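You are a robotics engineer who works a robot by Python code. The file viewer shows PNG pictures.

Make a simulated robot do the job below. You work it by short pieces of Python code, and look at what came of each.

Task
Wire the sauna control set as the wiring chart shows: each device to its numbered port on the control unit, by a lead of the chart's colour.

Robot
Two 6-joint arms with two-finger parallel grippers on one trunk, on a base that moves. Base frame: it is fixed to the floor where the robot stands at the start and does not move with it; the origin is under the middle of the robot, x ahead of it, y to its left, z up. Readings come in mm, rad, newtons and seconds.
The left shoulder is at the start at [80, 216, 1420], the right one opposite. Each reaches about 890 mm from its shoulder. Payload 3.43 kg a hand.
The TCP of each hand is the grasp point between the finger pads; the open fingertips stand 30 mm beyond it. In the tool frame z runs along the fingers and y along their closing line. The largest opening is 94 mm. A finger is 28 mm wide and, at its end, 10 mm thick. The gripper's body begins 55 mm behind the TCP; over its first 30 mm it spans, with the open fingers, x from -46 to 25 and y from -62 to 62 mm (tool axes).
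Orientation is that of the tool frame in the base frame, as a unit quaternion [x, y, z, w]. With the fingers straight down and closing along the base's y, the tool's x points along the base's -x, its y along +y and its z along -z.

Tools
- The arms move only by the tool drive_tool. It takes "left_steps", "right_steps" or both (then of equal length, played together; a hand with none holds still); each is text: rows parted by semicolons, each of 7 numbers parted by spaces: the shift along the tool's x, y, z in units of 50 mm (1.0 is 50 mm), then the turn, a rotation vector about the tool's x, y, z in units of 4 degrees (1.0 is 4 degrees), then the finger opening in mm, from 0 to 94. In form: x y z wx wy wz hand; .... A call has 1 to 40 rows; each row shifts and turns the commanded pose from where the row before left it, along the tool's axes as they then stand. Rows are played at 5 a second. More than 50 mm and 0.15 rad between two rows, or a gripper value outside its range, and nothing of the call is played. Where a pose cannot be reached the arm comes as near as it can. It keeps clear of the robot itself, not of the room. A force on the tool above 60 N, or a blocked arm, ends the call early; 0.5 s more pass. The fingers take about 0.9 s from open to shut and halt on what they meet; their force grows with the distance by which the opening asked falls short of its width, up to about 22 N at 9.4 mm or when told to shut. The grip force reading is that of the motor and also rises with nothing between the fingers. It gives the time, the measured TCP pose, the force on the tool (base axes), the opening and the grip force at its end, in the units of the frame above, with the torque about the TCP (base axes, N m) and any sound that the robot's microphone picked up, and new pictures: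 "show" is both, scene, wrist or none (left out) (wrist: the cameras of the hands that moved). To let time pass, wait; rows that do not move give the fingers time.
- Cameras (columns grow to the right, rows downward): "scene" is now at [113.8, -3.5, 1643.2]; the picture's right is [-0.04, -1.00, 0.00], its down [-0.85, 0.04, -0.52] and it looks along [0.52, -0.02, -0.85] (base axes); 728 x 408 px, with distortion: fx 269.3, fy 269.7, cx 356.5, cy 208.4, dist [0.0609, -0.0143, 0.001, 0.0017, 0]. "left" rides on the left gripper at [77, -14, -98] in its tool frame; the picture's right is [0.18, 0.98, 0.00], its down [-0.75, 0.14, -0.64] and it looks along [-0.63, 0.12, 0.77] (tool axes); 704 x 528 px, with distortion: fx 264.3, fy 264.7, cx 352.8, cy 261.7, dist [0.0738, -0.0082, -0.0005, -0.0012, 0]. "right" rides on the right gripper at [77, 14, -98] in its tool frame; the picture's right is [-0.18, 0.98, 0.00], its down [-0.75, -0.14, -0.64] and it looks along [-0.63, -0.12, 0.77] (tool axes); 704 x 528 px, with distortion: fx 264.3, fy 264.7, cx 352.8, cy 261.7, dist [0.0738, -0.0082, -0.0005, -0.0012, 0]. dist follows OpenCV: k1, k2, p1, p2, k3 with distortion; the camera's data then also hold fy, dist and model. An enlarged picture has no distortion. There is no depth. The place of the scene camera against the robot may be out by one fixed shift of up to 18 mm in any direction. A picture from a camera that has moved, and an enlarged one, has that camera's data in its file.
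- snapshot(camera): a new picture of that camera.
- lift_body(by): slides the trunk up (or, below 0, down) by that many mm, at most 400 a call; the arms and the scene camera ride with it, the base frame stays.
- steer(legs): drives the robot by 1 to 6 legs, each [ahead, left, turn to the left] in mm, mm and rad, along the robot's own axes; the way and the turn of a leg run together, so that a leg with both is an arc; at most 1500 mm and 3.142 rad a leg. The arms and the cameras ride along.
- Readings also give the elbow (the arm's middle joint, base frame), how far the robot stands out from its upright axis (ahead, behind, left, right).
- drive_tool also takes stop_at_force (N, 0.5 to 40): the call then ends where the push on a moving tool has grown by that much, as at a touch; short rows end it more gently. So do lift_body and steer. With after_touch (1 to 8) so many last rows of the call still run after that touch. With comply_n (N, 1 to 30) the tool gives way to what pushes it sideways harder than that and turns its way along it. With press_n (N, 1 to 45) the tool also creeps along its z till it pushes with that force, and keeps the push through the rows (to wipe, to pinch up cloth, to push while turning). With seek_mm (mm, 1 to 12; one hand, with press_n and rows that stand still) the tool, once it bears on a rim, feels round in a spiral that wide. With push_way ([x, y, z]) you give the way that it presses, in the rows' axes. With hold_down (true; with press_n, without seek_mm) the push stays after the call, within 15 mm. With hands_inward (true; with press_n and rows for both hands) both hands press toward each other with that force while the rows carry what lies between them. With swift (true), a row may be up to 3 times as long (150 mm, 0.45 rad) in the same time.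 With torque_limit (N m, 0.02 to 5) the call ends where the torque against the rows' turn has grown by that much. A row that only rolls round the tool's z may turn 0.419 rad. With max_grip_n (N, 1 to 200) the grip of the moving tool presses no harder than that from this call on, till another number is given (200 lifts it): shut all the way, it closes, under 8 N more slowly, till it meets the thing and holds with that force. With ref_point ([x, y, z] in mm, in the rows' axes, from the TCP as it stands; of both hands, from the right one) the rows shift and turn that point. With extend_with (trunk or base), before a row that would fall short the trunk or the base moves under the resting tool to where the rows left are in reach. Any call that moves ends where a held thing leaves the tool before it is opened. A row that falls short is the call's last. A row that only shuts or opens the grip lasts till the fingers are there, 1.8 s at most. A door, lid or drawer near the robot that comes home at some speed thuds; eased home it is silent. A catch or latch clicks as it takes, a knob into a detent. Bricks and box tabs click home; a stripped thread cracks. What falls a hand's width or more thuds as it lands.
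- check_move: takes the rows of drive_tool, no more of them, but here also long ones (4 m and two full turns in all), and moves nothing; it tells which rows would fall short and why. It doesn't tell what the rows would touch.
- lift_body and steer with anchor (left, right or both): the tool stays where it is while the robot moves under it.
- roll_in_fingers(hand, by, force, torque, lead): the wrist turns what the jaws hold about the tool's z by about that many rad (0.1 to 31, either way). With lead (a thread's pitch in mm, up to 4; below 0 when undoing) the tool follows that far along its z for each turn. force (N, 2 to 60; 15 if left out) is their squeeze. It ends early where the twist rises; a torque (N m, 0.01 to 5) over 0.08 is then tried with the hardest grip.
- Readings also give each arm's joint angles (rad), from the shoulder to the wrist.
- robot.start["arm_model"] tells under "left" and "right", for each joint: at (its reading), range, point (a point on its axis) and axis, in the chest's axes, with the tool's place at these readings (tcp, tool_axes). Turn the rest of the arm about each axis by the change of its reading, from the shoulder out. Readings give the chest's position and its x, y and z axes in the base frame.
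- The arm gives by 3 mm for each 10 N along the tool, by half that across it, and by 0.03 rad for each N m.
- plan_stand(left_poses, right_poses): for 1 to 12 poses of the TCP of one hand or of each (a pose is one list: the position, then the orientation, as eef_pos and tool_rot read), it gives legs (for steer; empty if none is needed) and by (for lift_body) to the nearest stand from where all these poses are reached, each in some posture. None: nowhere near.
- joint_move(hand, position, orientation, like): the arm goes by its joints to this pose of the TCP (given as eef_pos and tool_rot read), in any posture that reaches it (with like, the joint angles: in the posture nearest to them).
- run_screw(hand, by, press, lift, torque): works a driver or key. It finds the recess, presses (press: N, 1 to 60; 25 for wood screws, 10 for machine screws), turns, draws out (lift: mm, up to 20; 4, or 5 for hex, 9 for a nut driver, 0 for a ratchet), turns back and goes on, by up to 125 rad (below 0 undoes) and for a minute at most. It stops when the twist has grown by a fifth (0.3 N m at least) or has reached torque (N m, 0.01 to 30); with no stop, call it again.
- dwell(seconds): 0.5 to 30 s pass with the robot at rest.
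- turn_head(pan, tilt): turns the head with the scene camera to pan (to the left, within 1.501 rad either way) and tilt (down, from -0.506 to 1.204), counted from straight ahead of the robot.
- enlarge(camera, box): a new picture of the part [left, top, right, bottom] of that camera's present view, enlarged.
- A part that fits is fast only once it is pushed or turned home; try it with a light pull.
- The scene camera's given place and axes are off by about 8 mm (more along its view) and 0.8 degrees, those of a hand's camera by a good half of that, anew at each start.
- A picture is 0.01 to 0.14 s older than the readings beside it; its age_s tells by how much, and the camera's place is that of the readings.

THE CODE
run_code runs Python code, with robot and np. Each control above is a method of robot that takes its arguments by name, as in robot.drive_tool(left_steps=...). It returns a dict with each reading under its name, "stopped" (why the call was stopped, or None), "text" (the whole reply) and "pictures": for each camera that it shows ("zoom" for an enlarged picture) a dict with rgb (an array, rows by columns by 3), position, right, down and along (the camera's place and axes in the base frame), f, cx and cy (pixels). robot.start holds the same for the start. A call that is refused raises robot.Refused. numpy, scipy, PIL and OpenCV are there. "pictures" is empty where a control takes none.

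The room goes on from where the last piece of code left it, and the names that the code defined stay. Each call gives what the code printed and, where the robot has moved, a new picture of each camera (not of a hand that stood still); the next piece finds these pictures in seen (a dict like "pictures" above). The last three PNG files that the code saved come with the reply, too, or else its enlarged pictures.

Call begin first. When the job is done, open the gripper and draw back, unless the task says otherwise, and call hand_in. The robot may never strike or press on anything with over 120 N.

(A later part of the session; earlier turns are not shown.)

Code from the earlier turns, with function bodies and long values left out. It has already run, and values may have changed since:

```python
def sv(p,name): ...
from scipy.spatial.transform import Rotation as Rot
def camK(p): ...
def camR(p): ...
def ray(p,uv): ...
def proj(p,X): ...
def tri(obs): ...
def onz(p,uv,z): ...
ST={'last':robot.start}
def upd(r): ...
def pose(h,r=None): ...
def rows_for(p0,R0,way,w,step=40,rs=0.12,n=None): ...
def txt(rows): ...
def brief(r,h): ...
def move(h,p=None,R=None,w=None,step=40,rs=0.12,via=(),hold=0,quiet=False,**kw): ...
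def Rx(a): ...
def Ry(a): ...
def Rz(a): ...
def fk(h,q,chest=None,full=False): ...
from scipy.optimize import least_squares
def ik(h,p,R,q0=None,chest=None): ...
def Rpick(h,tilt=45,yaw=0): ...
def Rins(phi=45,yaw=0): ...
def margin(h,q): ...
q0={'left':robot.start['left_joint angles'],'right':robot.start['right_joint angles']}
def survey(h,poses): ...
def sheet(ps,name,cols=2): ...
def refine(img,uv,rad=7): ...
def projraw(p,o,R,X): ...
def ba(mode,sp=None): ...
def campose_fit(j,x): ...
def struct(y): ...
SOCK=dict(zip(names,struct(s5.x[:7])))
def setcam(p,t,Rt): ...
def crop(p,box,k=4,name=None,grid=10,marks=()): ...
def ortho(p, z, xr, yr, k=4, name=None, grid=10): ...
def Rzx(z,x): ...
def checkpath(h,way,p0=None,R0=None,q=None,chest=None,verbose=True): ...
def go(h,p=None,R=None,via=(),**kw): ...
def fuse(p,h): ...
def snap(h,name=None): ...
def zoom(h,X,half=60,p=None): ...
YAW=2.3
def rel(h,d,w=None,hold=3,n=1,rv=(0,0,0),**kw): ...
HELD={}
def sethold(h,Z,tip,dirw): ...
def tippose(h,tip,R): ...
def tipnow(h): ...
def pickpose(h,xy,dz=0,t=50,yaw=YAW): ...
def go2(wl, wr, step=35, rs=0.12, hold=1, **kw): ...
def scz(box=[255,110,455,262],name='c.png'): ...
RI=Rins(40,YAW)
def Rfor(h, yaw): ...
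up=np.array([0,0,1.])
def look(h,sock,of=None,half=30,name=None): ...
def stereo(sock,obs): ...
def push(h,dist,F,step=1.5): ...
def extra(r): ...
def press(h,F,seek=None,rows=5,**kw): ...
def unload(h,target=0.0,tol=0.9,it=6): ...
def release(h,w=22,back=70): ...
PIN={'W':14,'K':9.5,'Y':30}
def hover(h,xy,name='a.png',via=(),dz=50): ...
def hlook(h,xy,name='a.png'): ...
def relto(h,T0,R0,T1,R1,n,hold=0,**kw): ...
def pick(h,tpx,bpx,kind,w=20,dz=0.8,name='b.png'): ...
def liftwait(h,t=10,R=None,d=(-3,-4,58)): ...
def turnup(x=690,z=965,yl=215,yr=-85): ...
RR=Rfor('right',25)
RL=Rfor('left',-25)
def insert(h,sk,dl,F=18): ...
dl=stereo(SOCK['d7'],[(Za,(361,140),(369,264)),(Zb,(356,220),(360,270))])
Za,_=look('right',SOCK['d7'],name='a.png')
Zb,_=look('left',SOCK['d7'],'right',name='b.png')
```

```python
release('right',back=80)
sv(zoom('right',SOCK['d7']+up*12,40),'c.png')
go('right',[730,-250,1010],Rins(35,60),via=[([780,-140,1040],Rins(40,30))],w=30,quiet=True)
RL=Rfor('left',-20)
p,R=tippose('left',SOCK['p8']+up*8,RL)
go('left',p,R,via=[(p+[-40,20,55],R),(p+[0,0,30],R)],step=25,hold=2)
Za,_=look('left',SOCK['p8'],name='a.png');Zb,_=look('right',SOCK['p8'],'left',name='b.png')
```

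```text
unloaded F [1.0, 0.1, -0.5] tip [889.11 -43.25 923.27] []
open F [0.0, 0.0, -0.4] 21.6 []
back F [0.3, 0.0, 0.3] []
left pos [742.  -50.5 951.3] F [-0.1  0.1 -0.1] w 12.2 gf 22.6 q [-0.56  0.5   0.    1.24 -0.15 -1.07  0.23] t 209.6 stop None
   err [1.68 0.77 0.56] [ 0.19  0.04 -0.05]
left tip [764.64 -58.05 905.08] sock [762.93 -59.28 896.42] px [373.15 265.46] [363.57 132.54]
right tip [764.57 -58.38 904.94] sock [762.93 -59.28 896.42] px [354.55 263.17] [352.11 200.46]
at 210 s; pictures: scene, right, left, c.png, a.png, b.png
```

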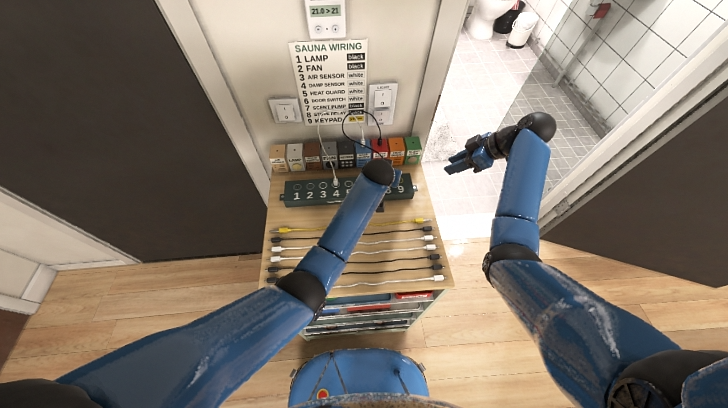

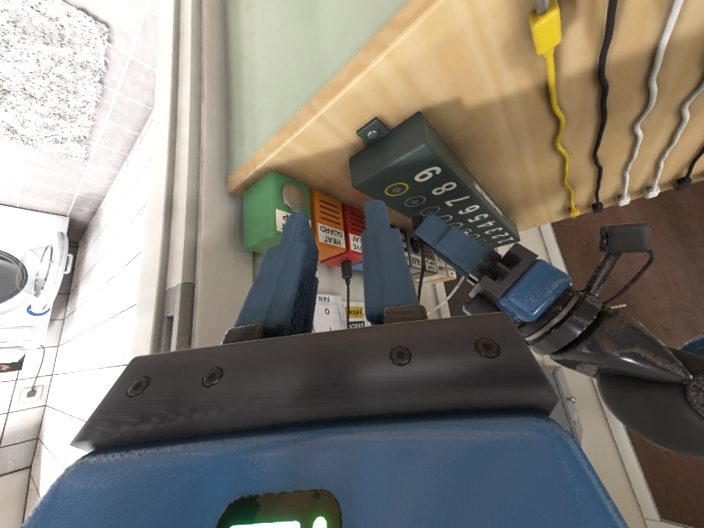

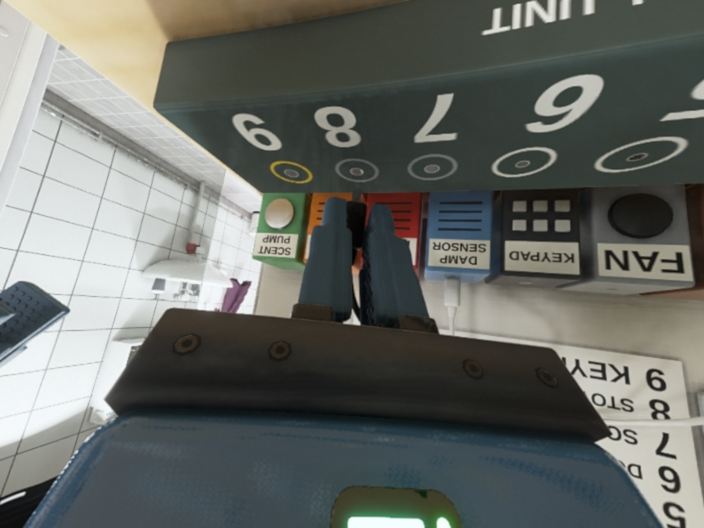

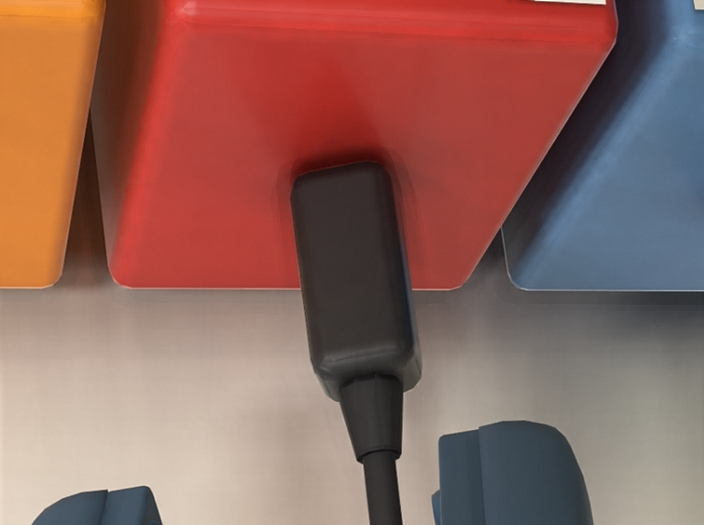

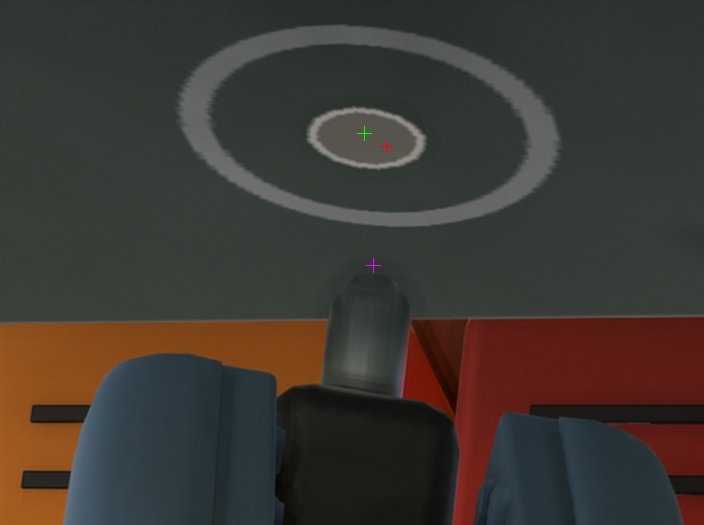

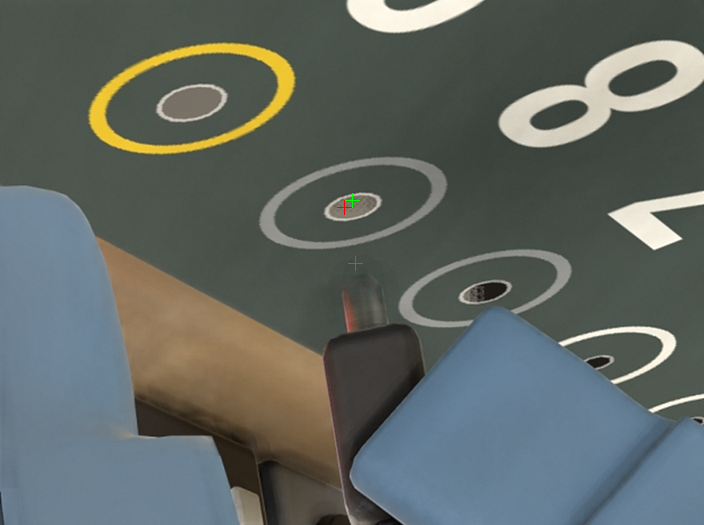

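```python
def heard(r): return 'snap' in ' '.join(l for l in r['text'].split('\n') if l.startswith('heard'))
def insert(h,sk,dl,F=17):
    S_=SOCK[sk];pin=PIN[HELD[h]['kind']];z0=tipnow(h)[0][2]-dl[2]
    r=rel(h,[-dl[0],-dl[1],-(dl[2]-2.5)],n=2,hold=2)
    r=press(h,5,rows=8);sn=heard(r)
    depth=z0-tipnow(h)[0][2];print('depth',depth)
    if depth<3.0:
        r=press(h,11,seek=2.5);sn|=heard(r);depth=z0-tipnow(h)[0][2];print('depth',depth)
    if depth>3.0:
        r=press(h,F,rows=8);sn|=heard(r)
    depth=z0-tipnow(h)[0][2];print('depth',depth,'of',pin,'snap',sn)
    return sn and depth>pin-2
dl=stereo(SOCK['p8'],[(Za,(366,138),(372,276)),(Zb,(353,206),(360,273))])
ok=insert('left','p8',dl)
Zb,_=look('right',SOCK['p8'],'left',name='b.png')
if ok:
    release('left');sv(zoom('left',SOCK['p8']+up*12,40),'a.png')
    go('left',[650,240,1010],Rins(35,-10),via=[([640,60,1030],Rins(40,-15))],quiet=True)
    scz([255,80,455,232])
```

```text
tip-sock [1.22 1.15 9.27] res [-0.01 -0.04 -0.01  0.09]
tip [761.24 -60.65 892.83] F [-0.5, 0.9, 4.9] w 12.2 t 213.2 []
depth 2.8384181469131136
tip [762.4  -59.32 886.18] F [-1.9, 2.2, 2.8] w 12.2 t 226.2 ['the left tool went since the first touch: [1.2, 1.2, -6.5]', 'heard: snap', 'stopped in row 5 (left hand): it sank and bears again, or is held from two sides; the commanded pose is now the measured one']
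depth 9.489218172082929
tip [764.28 -58.76 884.15] F [-5.0, 5.0, 17.3] w 12.2 t 228.1 []
depth 11.520705137383061 of 9.5 snap True
right tip [764.28 -58.76 884.15] sock [762.93 -59.28 896.42] px [339.36 200.12] [360.83 273.99]
unloaded F [0.0, -0.7, 1.4] tip [764.14 -59.64 885.04] []
open F [0.1, 0.7, 0.0] 22.0 []
back F [0.1, 0.8, 0.0] []
at 237 s; pictures: scene, left, b.png, a.png, c.png
```

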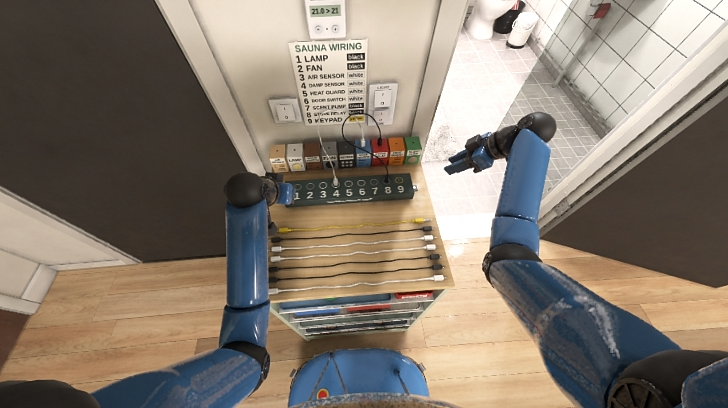

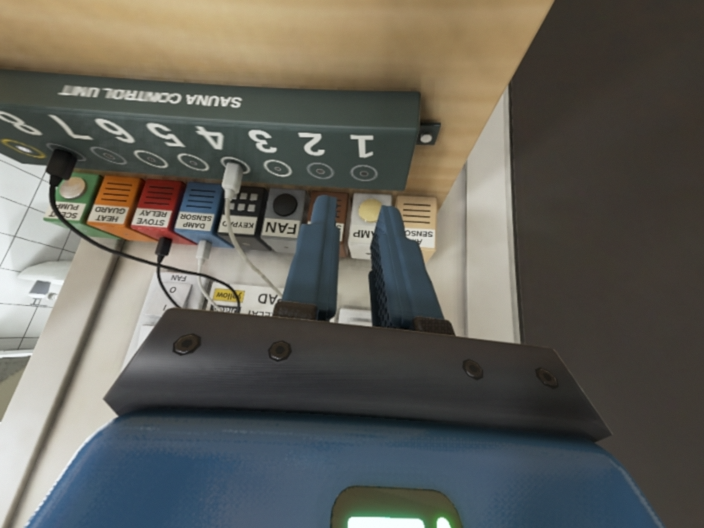

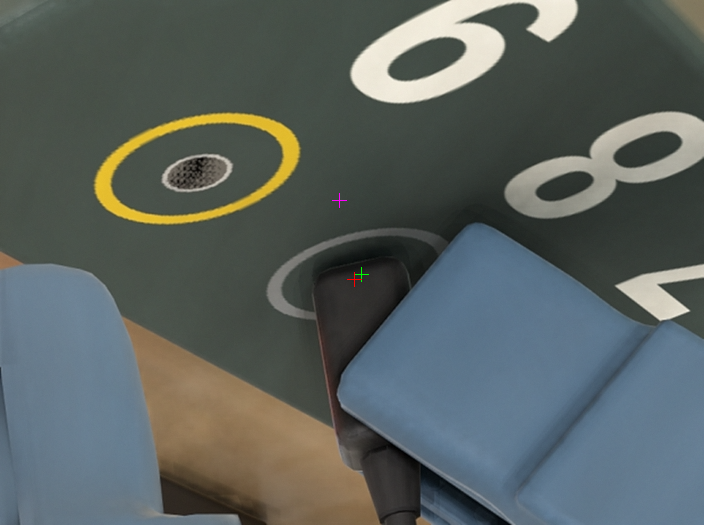

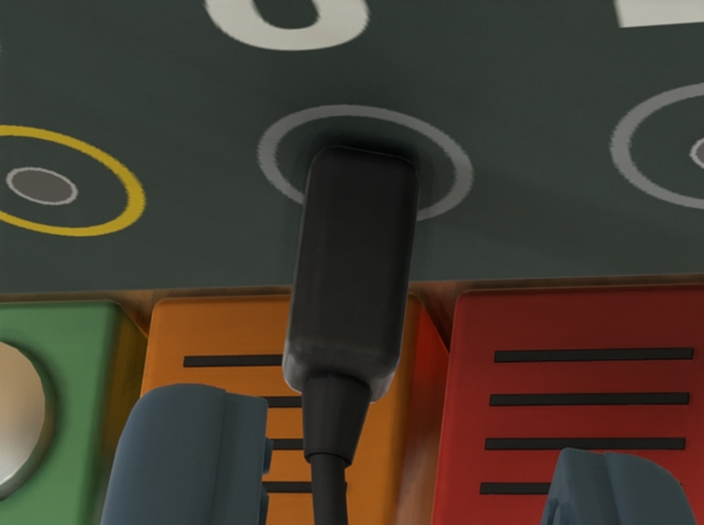

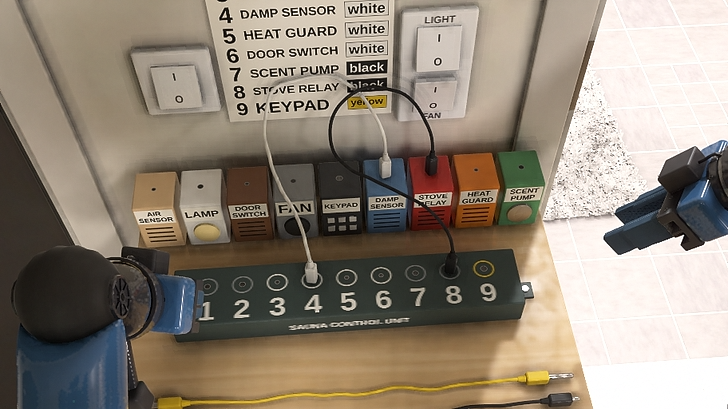

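```python
go('left',[730,290,1120],Rins(38,-55),w=80,quiet=True)
go('right',[740,-200,1110],Rins(38,60),w=80,quiet=True)
PL=snap('left');PR=snap('right')
a=zoom('left',[830,70,1000],130,PL);b=zoom('right',[830,70,1000],130,PR)
ZS=scz([270,90,430,210]);sv(a,'a.png');sv(b,'b.png')
```

```text
at 240 s; pictures: scene, right, left, c.png, a.png, b.png
```

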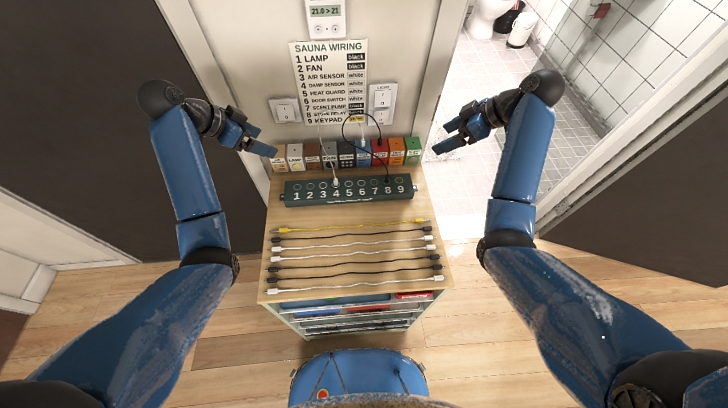

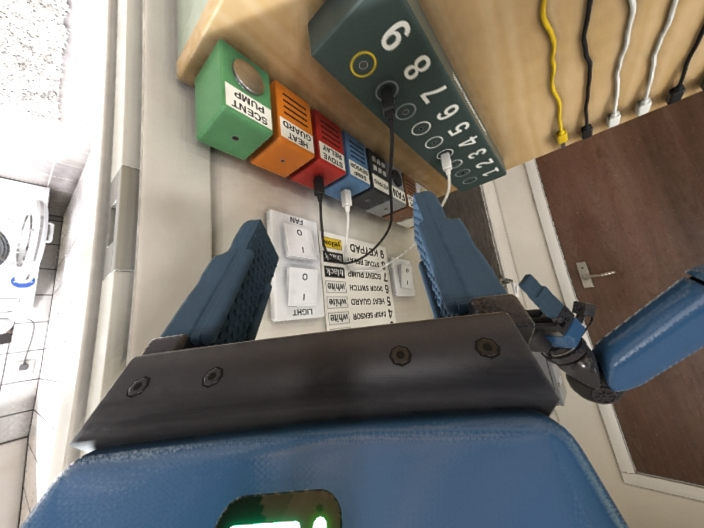

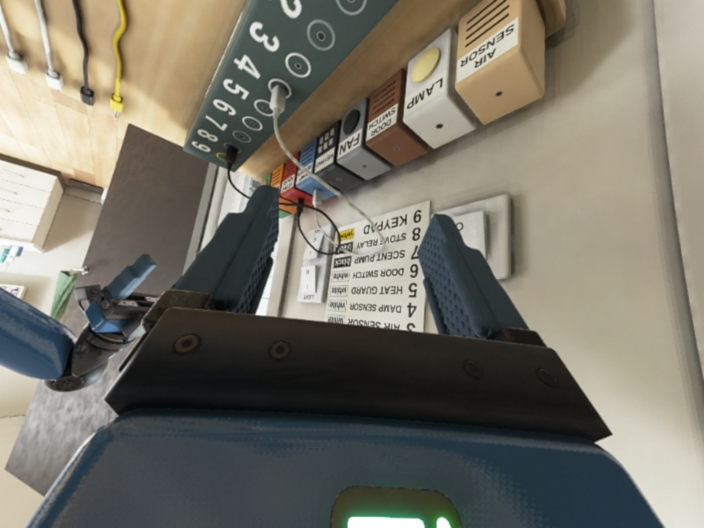

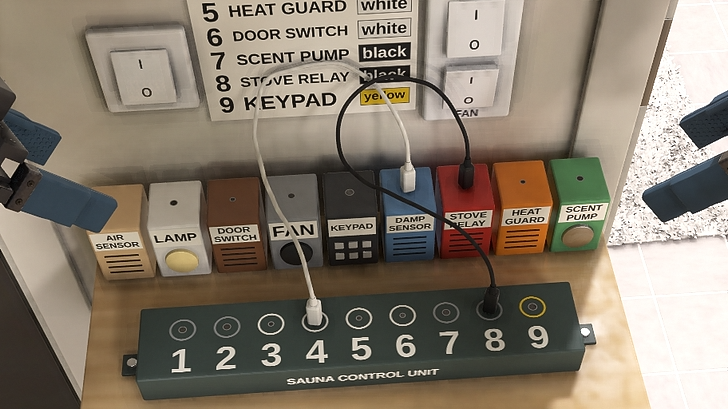

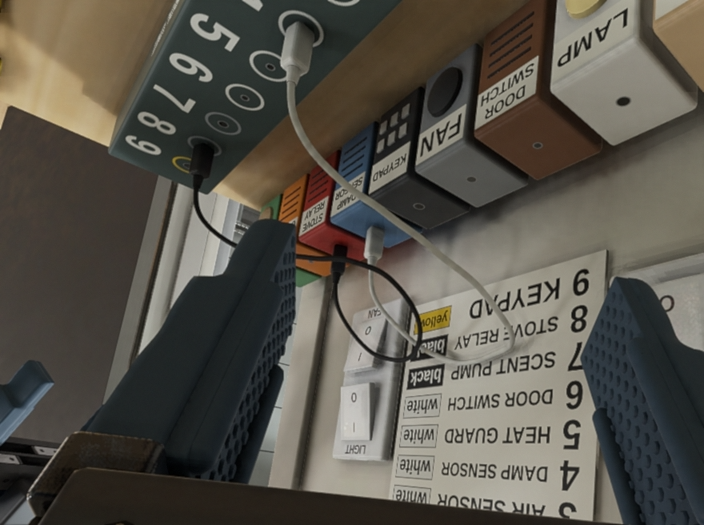

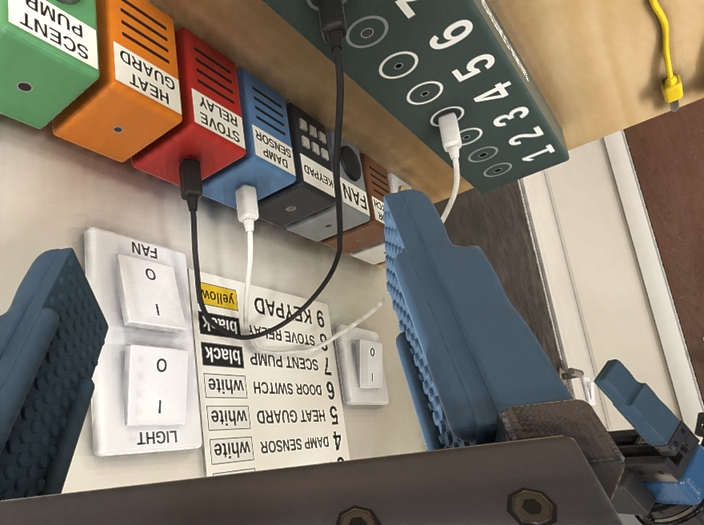

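```python
so={'p1':(182,329),'p2':(227,326),'p3':(271,323),'p5':(358,318),'p6':(402,315),'p7':(446,312),'p9':(532,307),'d2':(173,200),'d3':(232,197),'d4':(291,195),'d5':(350,192),'d8':(524,182),'d9':(582,180)}
XS=np.array([SOCK[k] for k in so]);US=np.array(list(so.values()),float)
def f(x):
    R=camR(ZS);return np.r_[((projraw(ZS,ZS['position']+R@x[:3],R@Rot.from_rotvec(x[3:]/100).as_matrix(),XS)-US)/.5).ravel(),x/[12,12,12,1,1,1]]
SC=least_squares(f,np.zeros(6));print(SC.x,np.abs(SC.fun[:-6]).max()*.5);SC=SC.x
def fixscene(p):
    p=dict(p);R=camR(p);p['position']=p['position']+R@SC[:3];p['right'],p['down'],p['along']=(R@Rot.from_rotvec(SC[3:]/100).as_matrix()).T;return p
ZSf=fixscene(ZS)
from scipy.interpolate import BSpline
def fitcurve(pk,dk,obs,mid):
    A=SOCK[pk]+up*35;B=SOCK[dk]+up*35;n=8
    kn=np.r_[[0]*3,np.linspace(0,1,n-2),[1]*3];Bm=BSpline.design_matrix(np.linspace(0,1,200),kn,3).toarray()
    def cur(x): return Bm@np.r_[[A,A+up*x[0]],x[2:].reshape(-1,3),[B+up*x[1],B]]
    def f(x):
        c=cur(x);r=[]
        for P,pts in obs:
            u=projraw(P,np.array(P['position']),camR(P),c);pts=np.array(pts,float)
            a_,b_=u[:-1],u[1:];t=np.clip(((pts[:,None]-a_)*(b_-a_)).sum(2)/((b_-a_)**2).sum(1),0,1)
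            r.append(np.linalg.norm(pts[:,None]-(a_+t[...,None]*(b_-a_)),axis=2).min(1))
        sl=np.linalg.norm(np.diff(c,axis=0),axis=1)
        return np.concatenate(r+[(sl-sl.mean())*.7,[(sl.sum()-410)/15]])
    m=np.array(mid,float);x0=np.r_[25,25,np.array([A*.6+m*.4+up*20,A*.15+m*.85,B*.2+m*.8+up*15,B*.7+m*.3+up*45]).ravel()]
    s=least_squares(f,x0);c=cur(s.x);print('rms',np.sqrt(np.mean(s.fun[:-200]**2)),'len',np.linalg.norm(np.diff(c,axis=0),axis=1).sum());print(c[::15].round());return c
CW=fitcurve('p4','d6',[(ZSf,[(312,300),(305,270),(285,230),(268,190),(256,140),(258,95),(275,74),(320,62),(360,70),(380,95),(400,122),(408,150)]),(a,[(291,80),(296,125),(325,170),(370,205),(430,245),(480,290),(508,325),(512,347),(480,360),(440,357),(400,332),(375,300)]),(b,[(457,180),(445,218),(380,305),(340,333),(300,352),(260,350),(247,320),(250,250)])],[860,140,1050])
CK=fitcurve('p8','d7',[(ZSf,[(490,265),(465,232),(420,205),(380,188),(348,165),(337,130),(350,95),(380,79),(420,80),(450,102),(465,135)]),(a,[(205,222),(236,246),(300,257),(360,265),(400,290),(420,330),(410,355),(385,358),(355,335),(337,305)]),(b,[(340,120),(340,200),(338,260),(318,295),(285,325),(245,338),(215,325),(198,280)])],[830,70,1030])
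```

```text
[-10.04 -10.71  13.33   0.16   0.12  -0.52] 0.9936939552575268
rms 1.412119454329715 len 416.0740534361861
[[ 756.  109.  931.]
 [ 763.  112.  959.]
 [ 780.  122.  979.]
 [ 800.  133.  993.]
 [ 822.  144. 1004.]
 [ 846.  152. 1013.]
 [ 876.  155. 1024.]
 [ 906.  152. 1035.]
 [ 930.  137. 1044.]
 [ 941.  109. 1048.]
 [ 938.   75. 1045.]
 [ 923.   44. 1033.]
 [ 902.   24. 1011.]
 [ 888.   14.  980.]]
rms 0.7848924996118564 len 422.54376511160183
[[ 763.  -59.  931.]
 [ 769.  -52.  958.]
 [ 785.  -33.  978.]
 [ 803.   -5.  989.]
 [ 821.   29.  993.]
 [ 841.   59.  996.]
 [ 863.   77. 1006.]
 [ 886.   81. 1021.]
 [ 905.   69. 1035.]
 [ 917.   43. 1043.]
 [ 921.   12. 1043.]
 [ 914.  -16. 1030.]
 [ 900.  -35. 1006.]
 [ 891.  -44.  978.]]
at 240 s; pictures: none, as the robot has not moved
```

```python
go('right',[680,-240,1020],Rins(38,15),w=34,quiet=True)
hover('left',(609,265),via=[([660,290,1020],Rins(38,-15))])
```

```text
PATH BAD left err 0.0 margin 0.005 jump 0.15 [-0.38  0.35  0.    1.36 -0.87 -1.98 -1.41]
Traceback (most recent call last):
  File "code47", line 3, in <module>
    hover('left',(609,265),via=[([660,290,1020],Rins(38,-15))])
    ~~~~~^^^^^^^^^^^^^^^^^^^^^^^^^^^^^^^^^^^^^^^^^^^^^^^^^^^^^^
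  File "code39", line 6, in hover
    go(h,p,R,w=34,via=via,hold=2,quiet=True)
    ~~^^^^^^^^^^^^^^^^^^^^^^^^^^^^^^^^^^^^^^
  File "code16", line 18, in go
    if not checkpath(h,list(via)+[(p,R)]): raise RuntimeError('path')
                                           ^^^^^^^^^^^^^^^^^^^^^^^^^^
RuntimeError: path
at 242 s; pictures: scene, right
```

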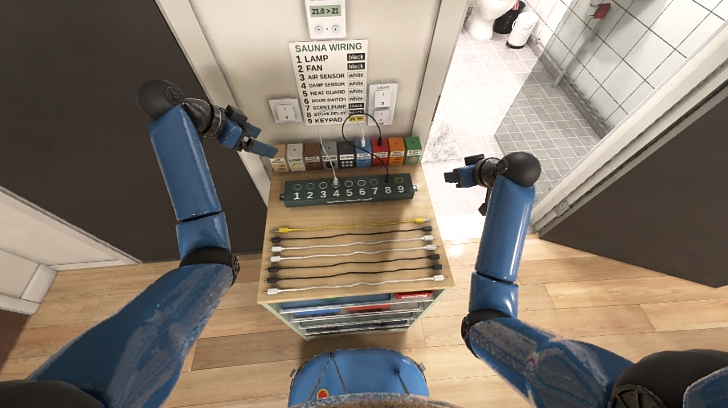

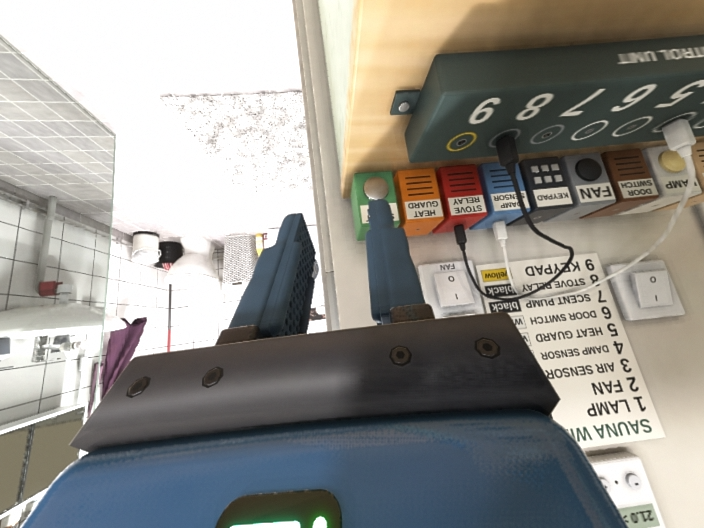

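```python
def trunk(z):
    by=float(z-ST['last']['chest position'][2])
    if abs(by)>3: r=upd(robot.lift_body(by=by));print('chest',r['chest position'],r['stopped'])
def Rwait(h,t=15,f=20): return Ry(-f)@Rpick(h,t,YAW)
for x in (609,579,549,519,489,459,429):
    out=[]
    for cz in (1420,1440,1460,1480,1500):
        m=9
        for h,y,xx in (('left',282,x),('right',-160,x+19)):
            for dz in (0,45):
                q,e=ik(h,*pickpose(h,(xx,y),dz),q0[h],np.array([91,56,cz]));m=min(m,margin(h,q) if e<1 else -1)
        q,e=ik('left',np.array([x,262,950.]),Rwait('left'),q0['left'],np.array([91,56,cz]))
        out.append((round(float(m),2),round(float(margin('left',q)),2)))
    print(x,out)
trunk(1440)
hover('left',(609,265),via=[([660,290,1020],Rins(38,-15))])
```

```text
609 [(0.11, 0.38), (0.16, 0.44), (0.2, 0.5), (0.25, 0.55), (0.31, 0.61)]
579 [(0.07, 0.36), (0.11, 0.42), (0.16, 0.48), (0.21, 0.54), (0.26, 0.6)]
549 [(0.03, 0.35), (0.07, 0.41), (0.12, 0.47), (0.16, 0.53), (0.21, 0.59)]
519 [(0.0, 0.35), (0.04, 0.41), (0.08, 0.47), (0.13, 0.53), (0.17, 0.59)]
489 [(-1.0, 0.35), (0.0, 0.41), (0.05, 0.47), (0.09, 0.53), (0.14, 0.59)]
459 [(-1.0, 0.33), (-1.0, 0.38), (0.01, 0.44), (0.06, 0.5), (0.1, 0.56)]
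429 [(-1.0, 0.27), (-1.0, 0.32), (-1.0, 0.38), (0.02, 0.44), (0.07, 0.51)]
chest [90.9, 56.0, 1440.4] None
at 248 s; pictures: scene, right, left, a.png
```

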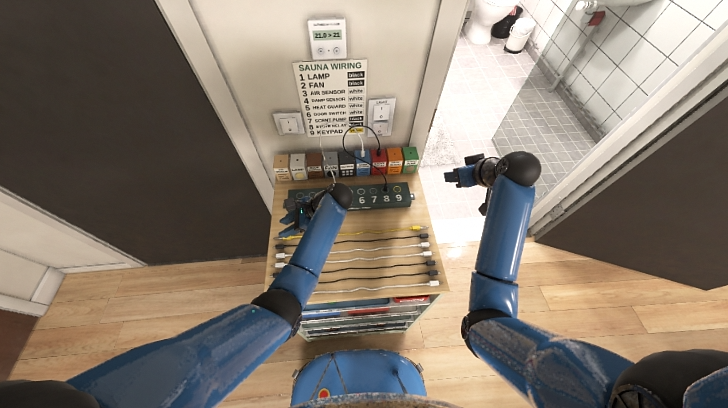

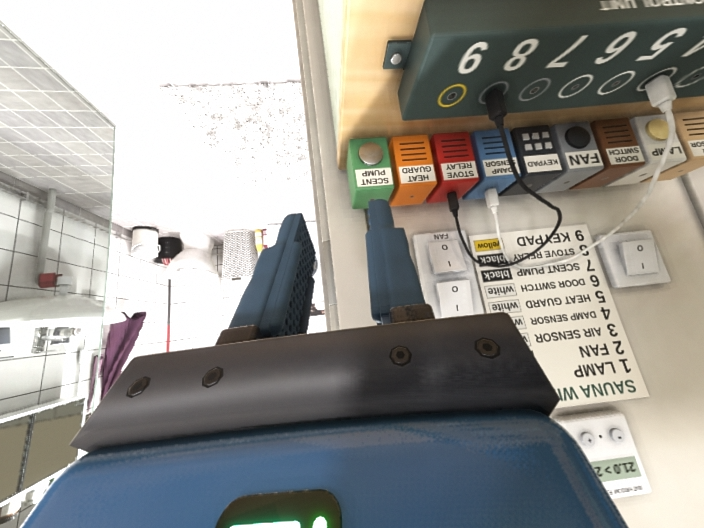

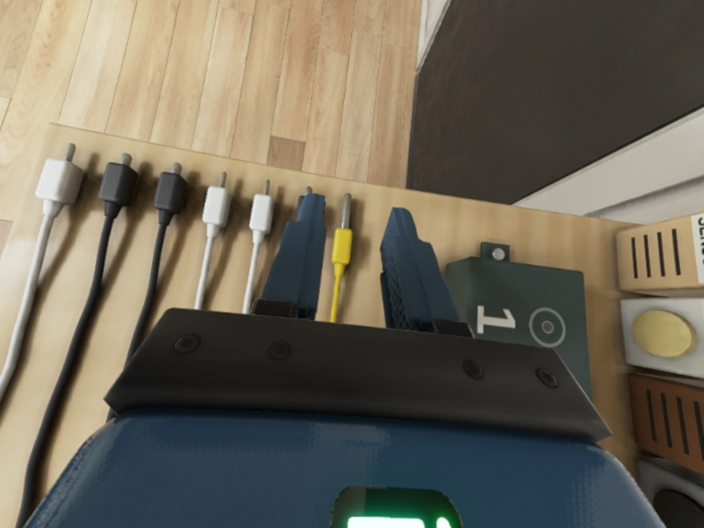

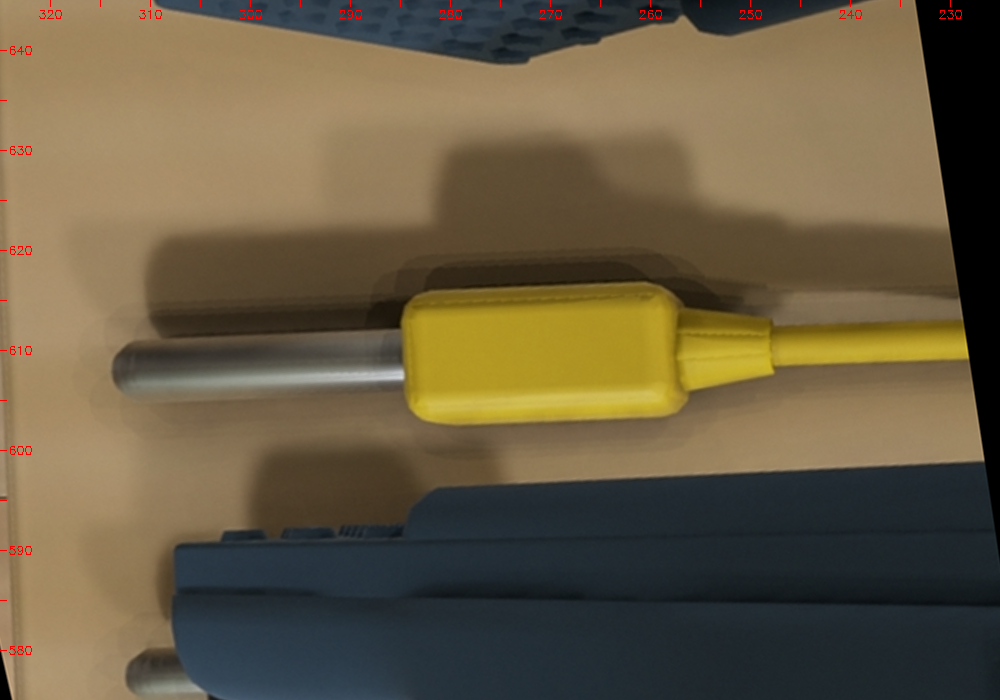

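```python
pick('left',(112,368),(773,345),'Y')
liftwait('left',R=Rwait('left',20,12),d=(-3,-4,62))
print(tipnow('left'))
hover('right',(628,-142),via=[([660,-170,1000],Rins(35,0))])
```

```text
tip [608.2 313.8] yaw 1.9928464048939512
corner [609.73 263.3  860.8 ] want [609.99 262.33] 862.0999999999999 F [-0.5, 0.9, 1.2] []
w 11.8 gf 21.6 F [-1.0, 0.6, 1.8]
{'tip': array([23.29,  0.2 , 64.62]), 'd': array([0.64, 0.  , 0.77]), 'kind': 'Y'}
(array([616.22, 289.53, 901.64]), array([ 0.08,  0.87, -0.5 ]))
at 260 s; pictures: scene, right, left, b.png, a.png
```

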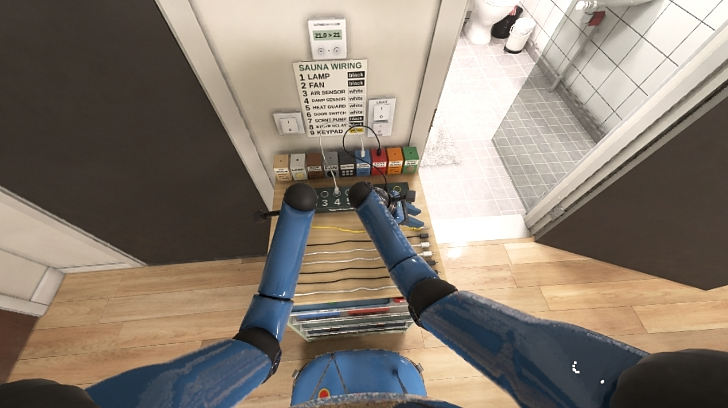

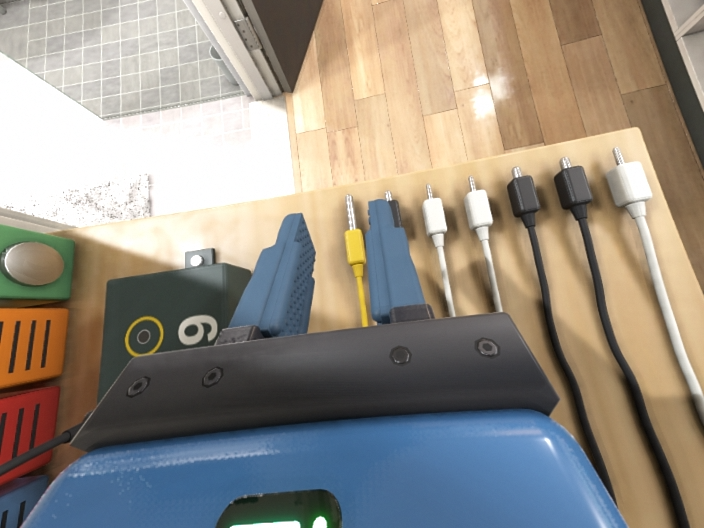

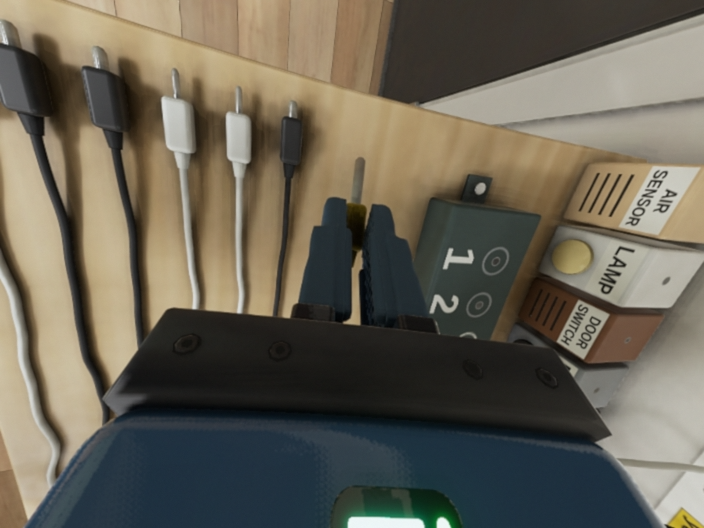

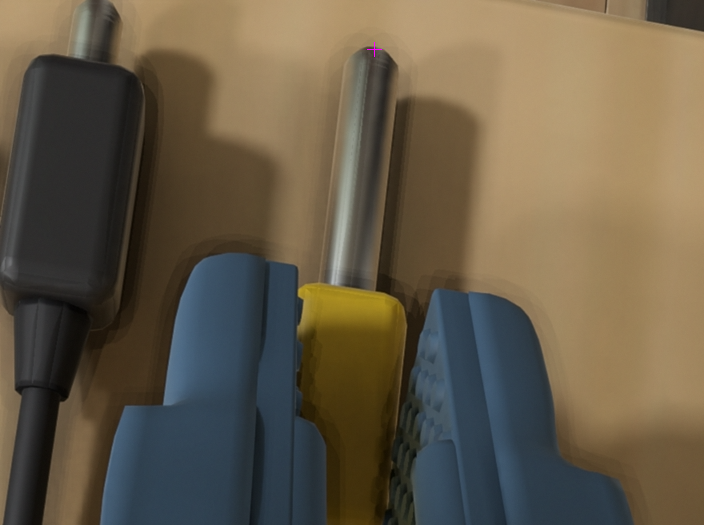

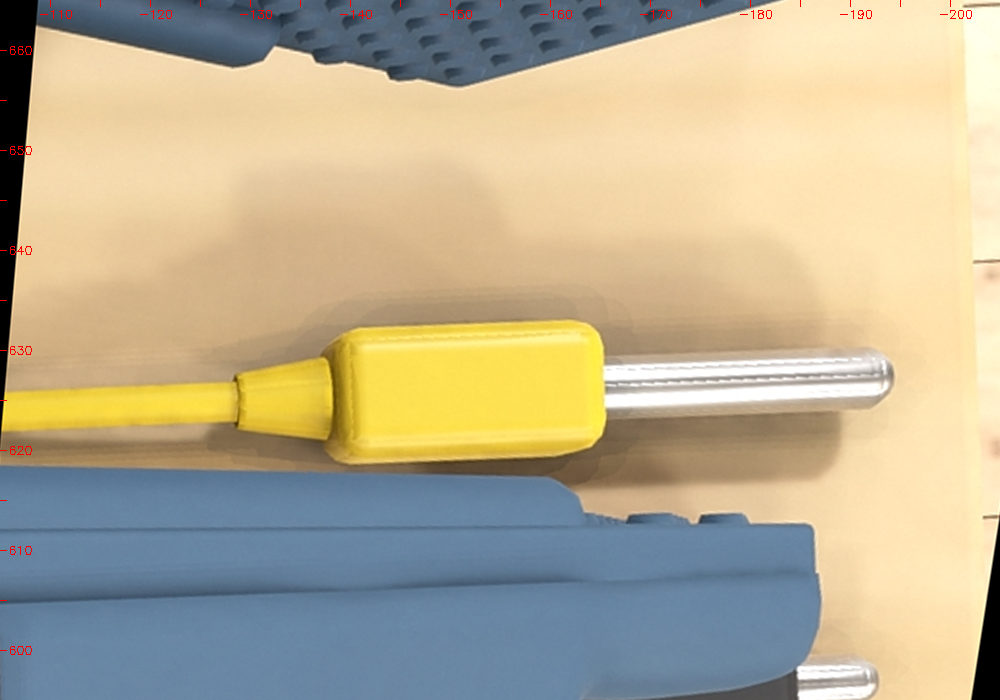

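```python
pick('right',(895,377),(236,402),'Y')
def turnup(x=680,z=1010,yl=200,yr=-80,cz=1390):
    t,Rt=pose('right');go('right',t+[0,3,25],Rt,step=12,quiet=True)
    dz=ST['last']['chest position'][2]-cz
    go2([tippose('left',[x,yl,z+dz],RI)],[tippose('right',[x,yr,z+dz],RI)],step=20,rs=0.11)
    trunk(cz)
turnup(x=670,z=975,yl=195,yr=-75)
RL=Rfor('left',-5);RR=Rfor('right',25)
go2([tippose('left',[720,125,1030],RL),tippose('left',[882,104,1020],RL)],[tippose('right',[690,-110,1030],RR),tippose('right',[745,-115,1020],RR)],step=25,hold=2)
scz([270,70,430,190]);sv(zoom('right',[880,80,990],70),'a.png')
```

```text
tip [ 627.3 -194.5] yaw 2.172546179230086
corner [ 624.57 -142.3   863.66] want [ 625.35 -143.04] 862.0999999999999 F [0.2, 0.3, 0.0] []
w 12.0 gf 22.0 F [-0.9, -0.2, 1.0]
{'tip': array([23.62,  0.2 , 67.51]), 'd': array([0.64, 0.  , 0.77]), 'kind': 'Y'}
left pos [ 645.7  195.1 1089.2] F [ 0.  -0.4 -0.2] w 11.8 gf 22.3 q [-0.24  0.12  0.    2.1  -0.17 -1.54  0.22] t 269.9 stop None
right pos [ 644.1  -78.1 1092.3] F [-0.7 -0.4  0.1] w 12.0 gf 21.9 q [-0.21  0.11  0.    2.13 -0.1  -1.54  0.13] t 269.9 stop None
chest [90.2, 56.3, 1391.3] None
left pos [ 857.3  105.9 1083.1] F [-1.1  0.3 -0.9] w 11.8 gf 21.7 q [-0.27  0.74  0.    1.24 -0.12 -1.3   0.18] t 274.1 stop None
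right pos [ 721.9 -128.4 1087. ] F [-0.1 -0.2 -0.5] w 12.0 gf 21.9 q [ 0.06  0.37  0.    1.91  0.3  -1.63 -0.36] t 274.1 stop None
at 274 s; pictures: scene, right, left, b.png, c.png, a.png
```

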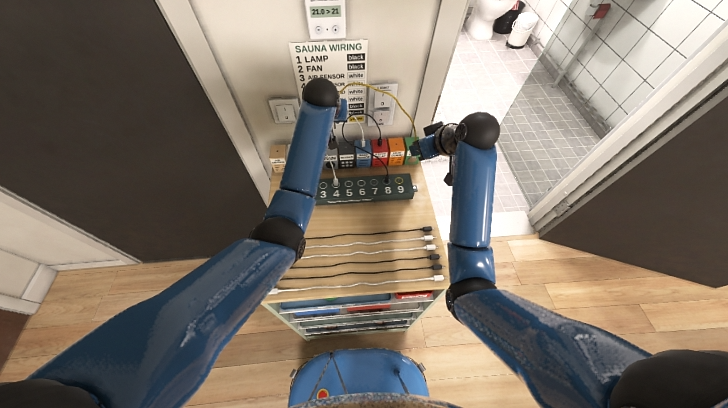

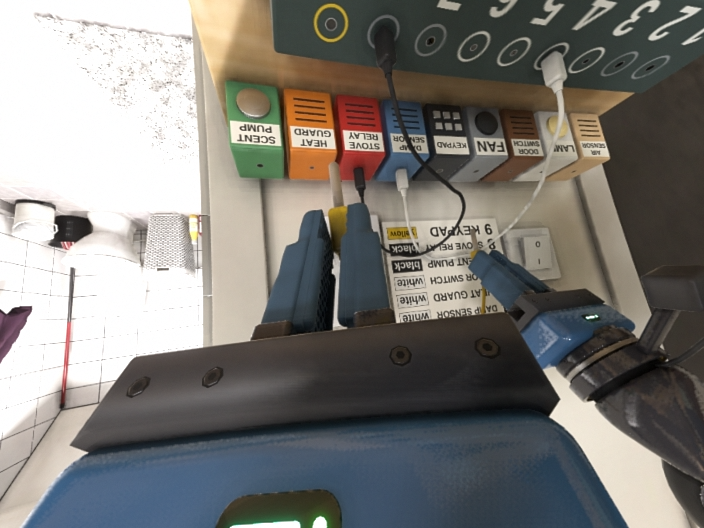

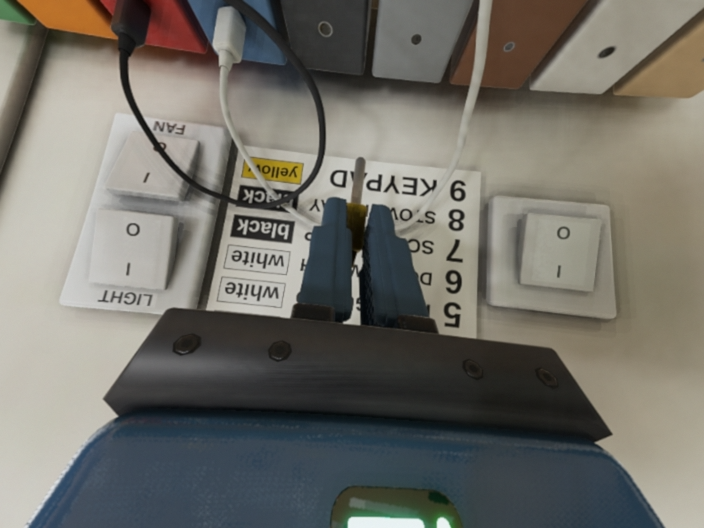

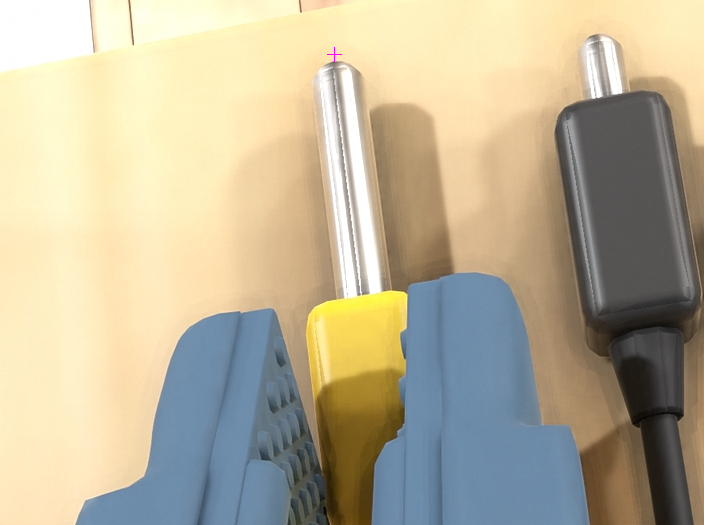

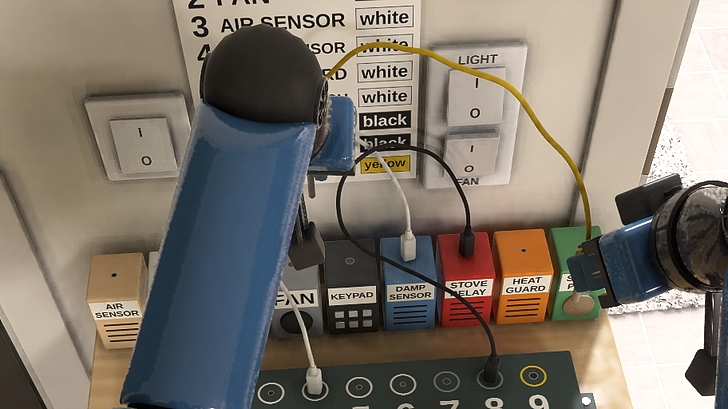

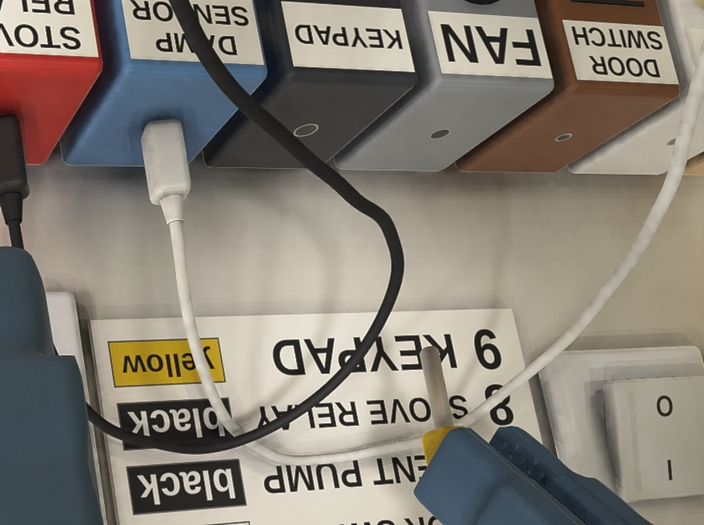

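```python
RR=Rfor('right',30)
go2([tippose('left',[882,112,945],RL)],[tippose('right',[735,-110,965],RR)],step=12,hold=0,stop_at_force=5)
r=go('left',*tippose('left',SOCK['d5']+up*8,RL),step=8,hold=2,stop_at_force=5)
Za,_=look('left',SOCK['d5'],name='a.png',half=40);Zb,_=look('right',SOCK['d5'],'left',name='b.png')
```

```text
left pos [ 859.7  112.9 1009.5] F [-0.2  0.2 -0.1] w 11.8 gf 21.9 q [-0.26  0.69  0.    1.09 -0.12 -1.1   0.19] t 277.5 stop None
right pos [ 715.6 -120.9 1030.6] F [-0.4  1.5  0. ] w 12.0 gf 22.3 q [ 0.07  0.29  0.    1.82  0.36 -1.52 -0.5 ] t 277.5 stop None
left pos [ 861.5   72.7 1008.1] F [ 0.4 -0.4  0.3] w 11.8 gf 21.9 q [-0.32  0.74  0.    1.01 -0.17 -1.07  0.26] t 279.6 stop None
   err [-0.18 -0.82  0.21] [-0.    0.08 -0.  ]
left tip [885.05  71.38 943.58] sock [885.3   71.65 935.42] px [353.39 248.73] [365.37 169.35]
right tip [885.03  70.83 943.6 ] sock [885.3   71.65 935.42] px [354.51 259.66] [349.15 212.03]
at 280 s; pictures: scene, right, left, a.png, b.png
```

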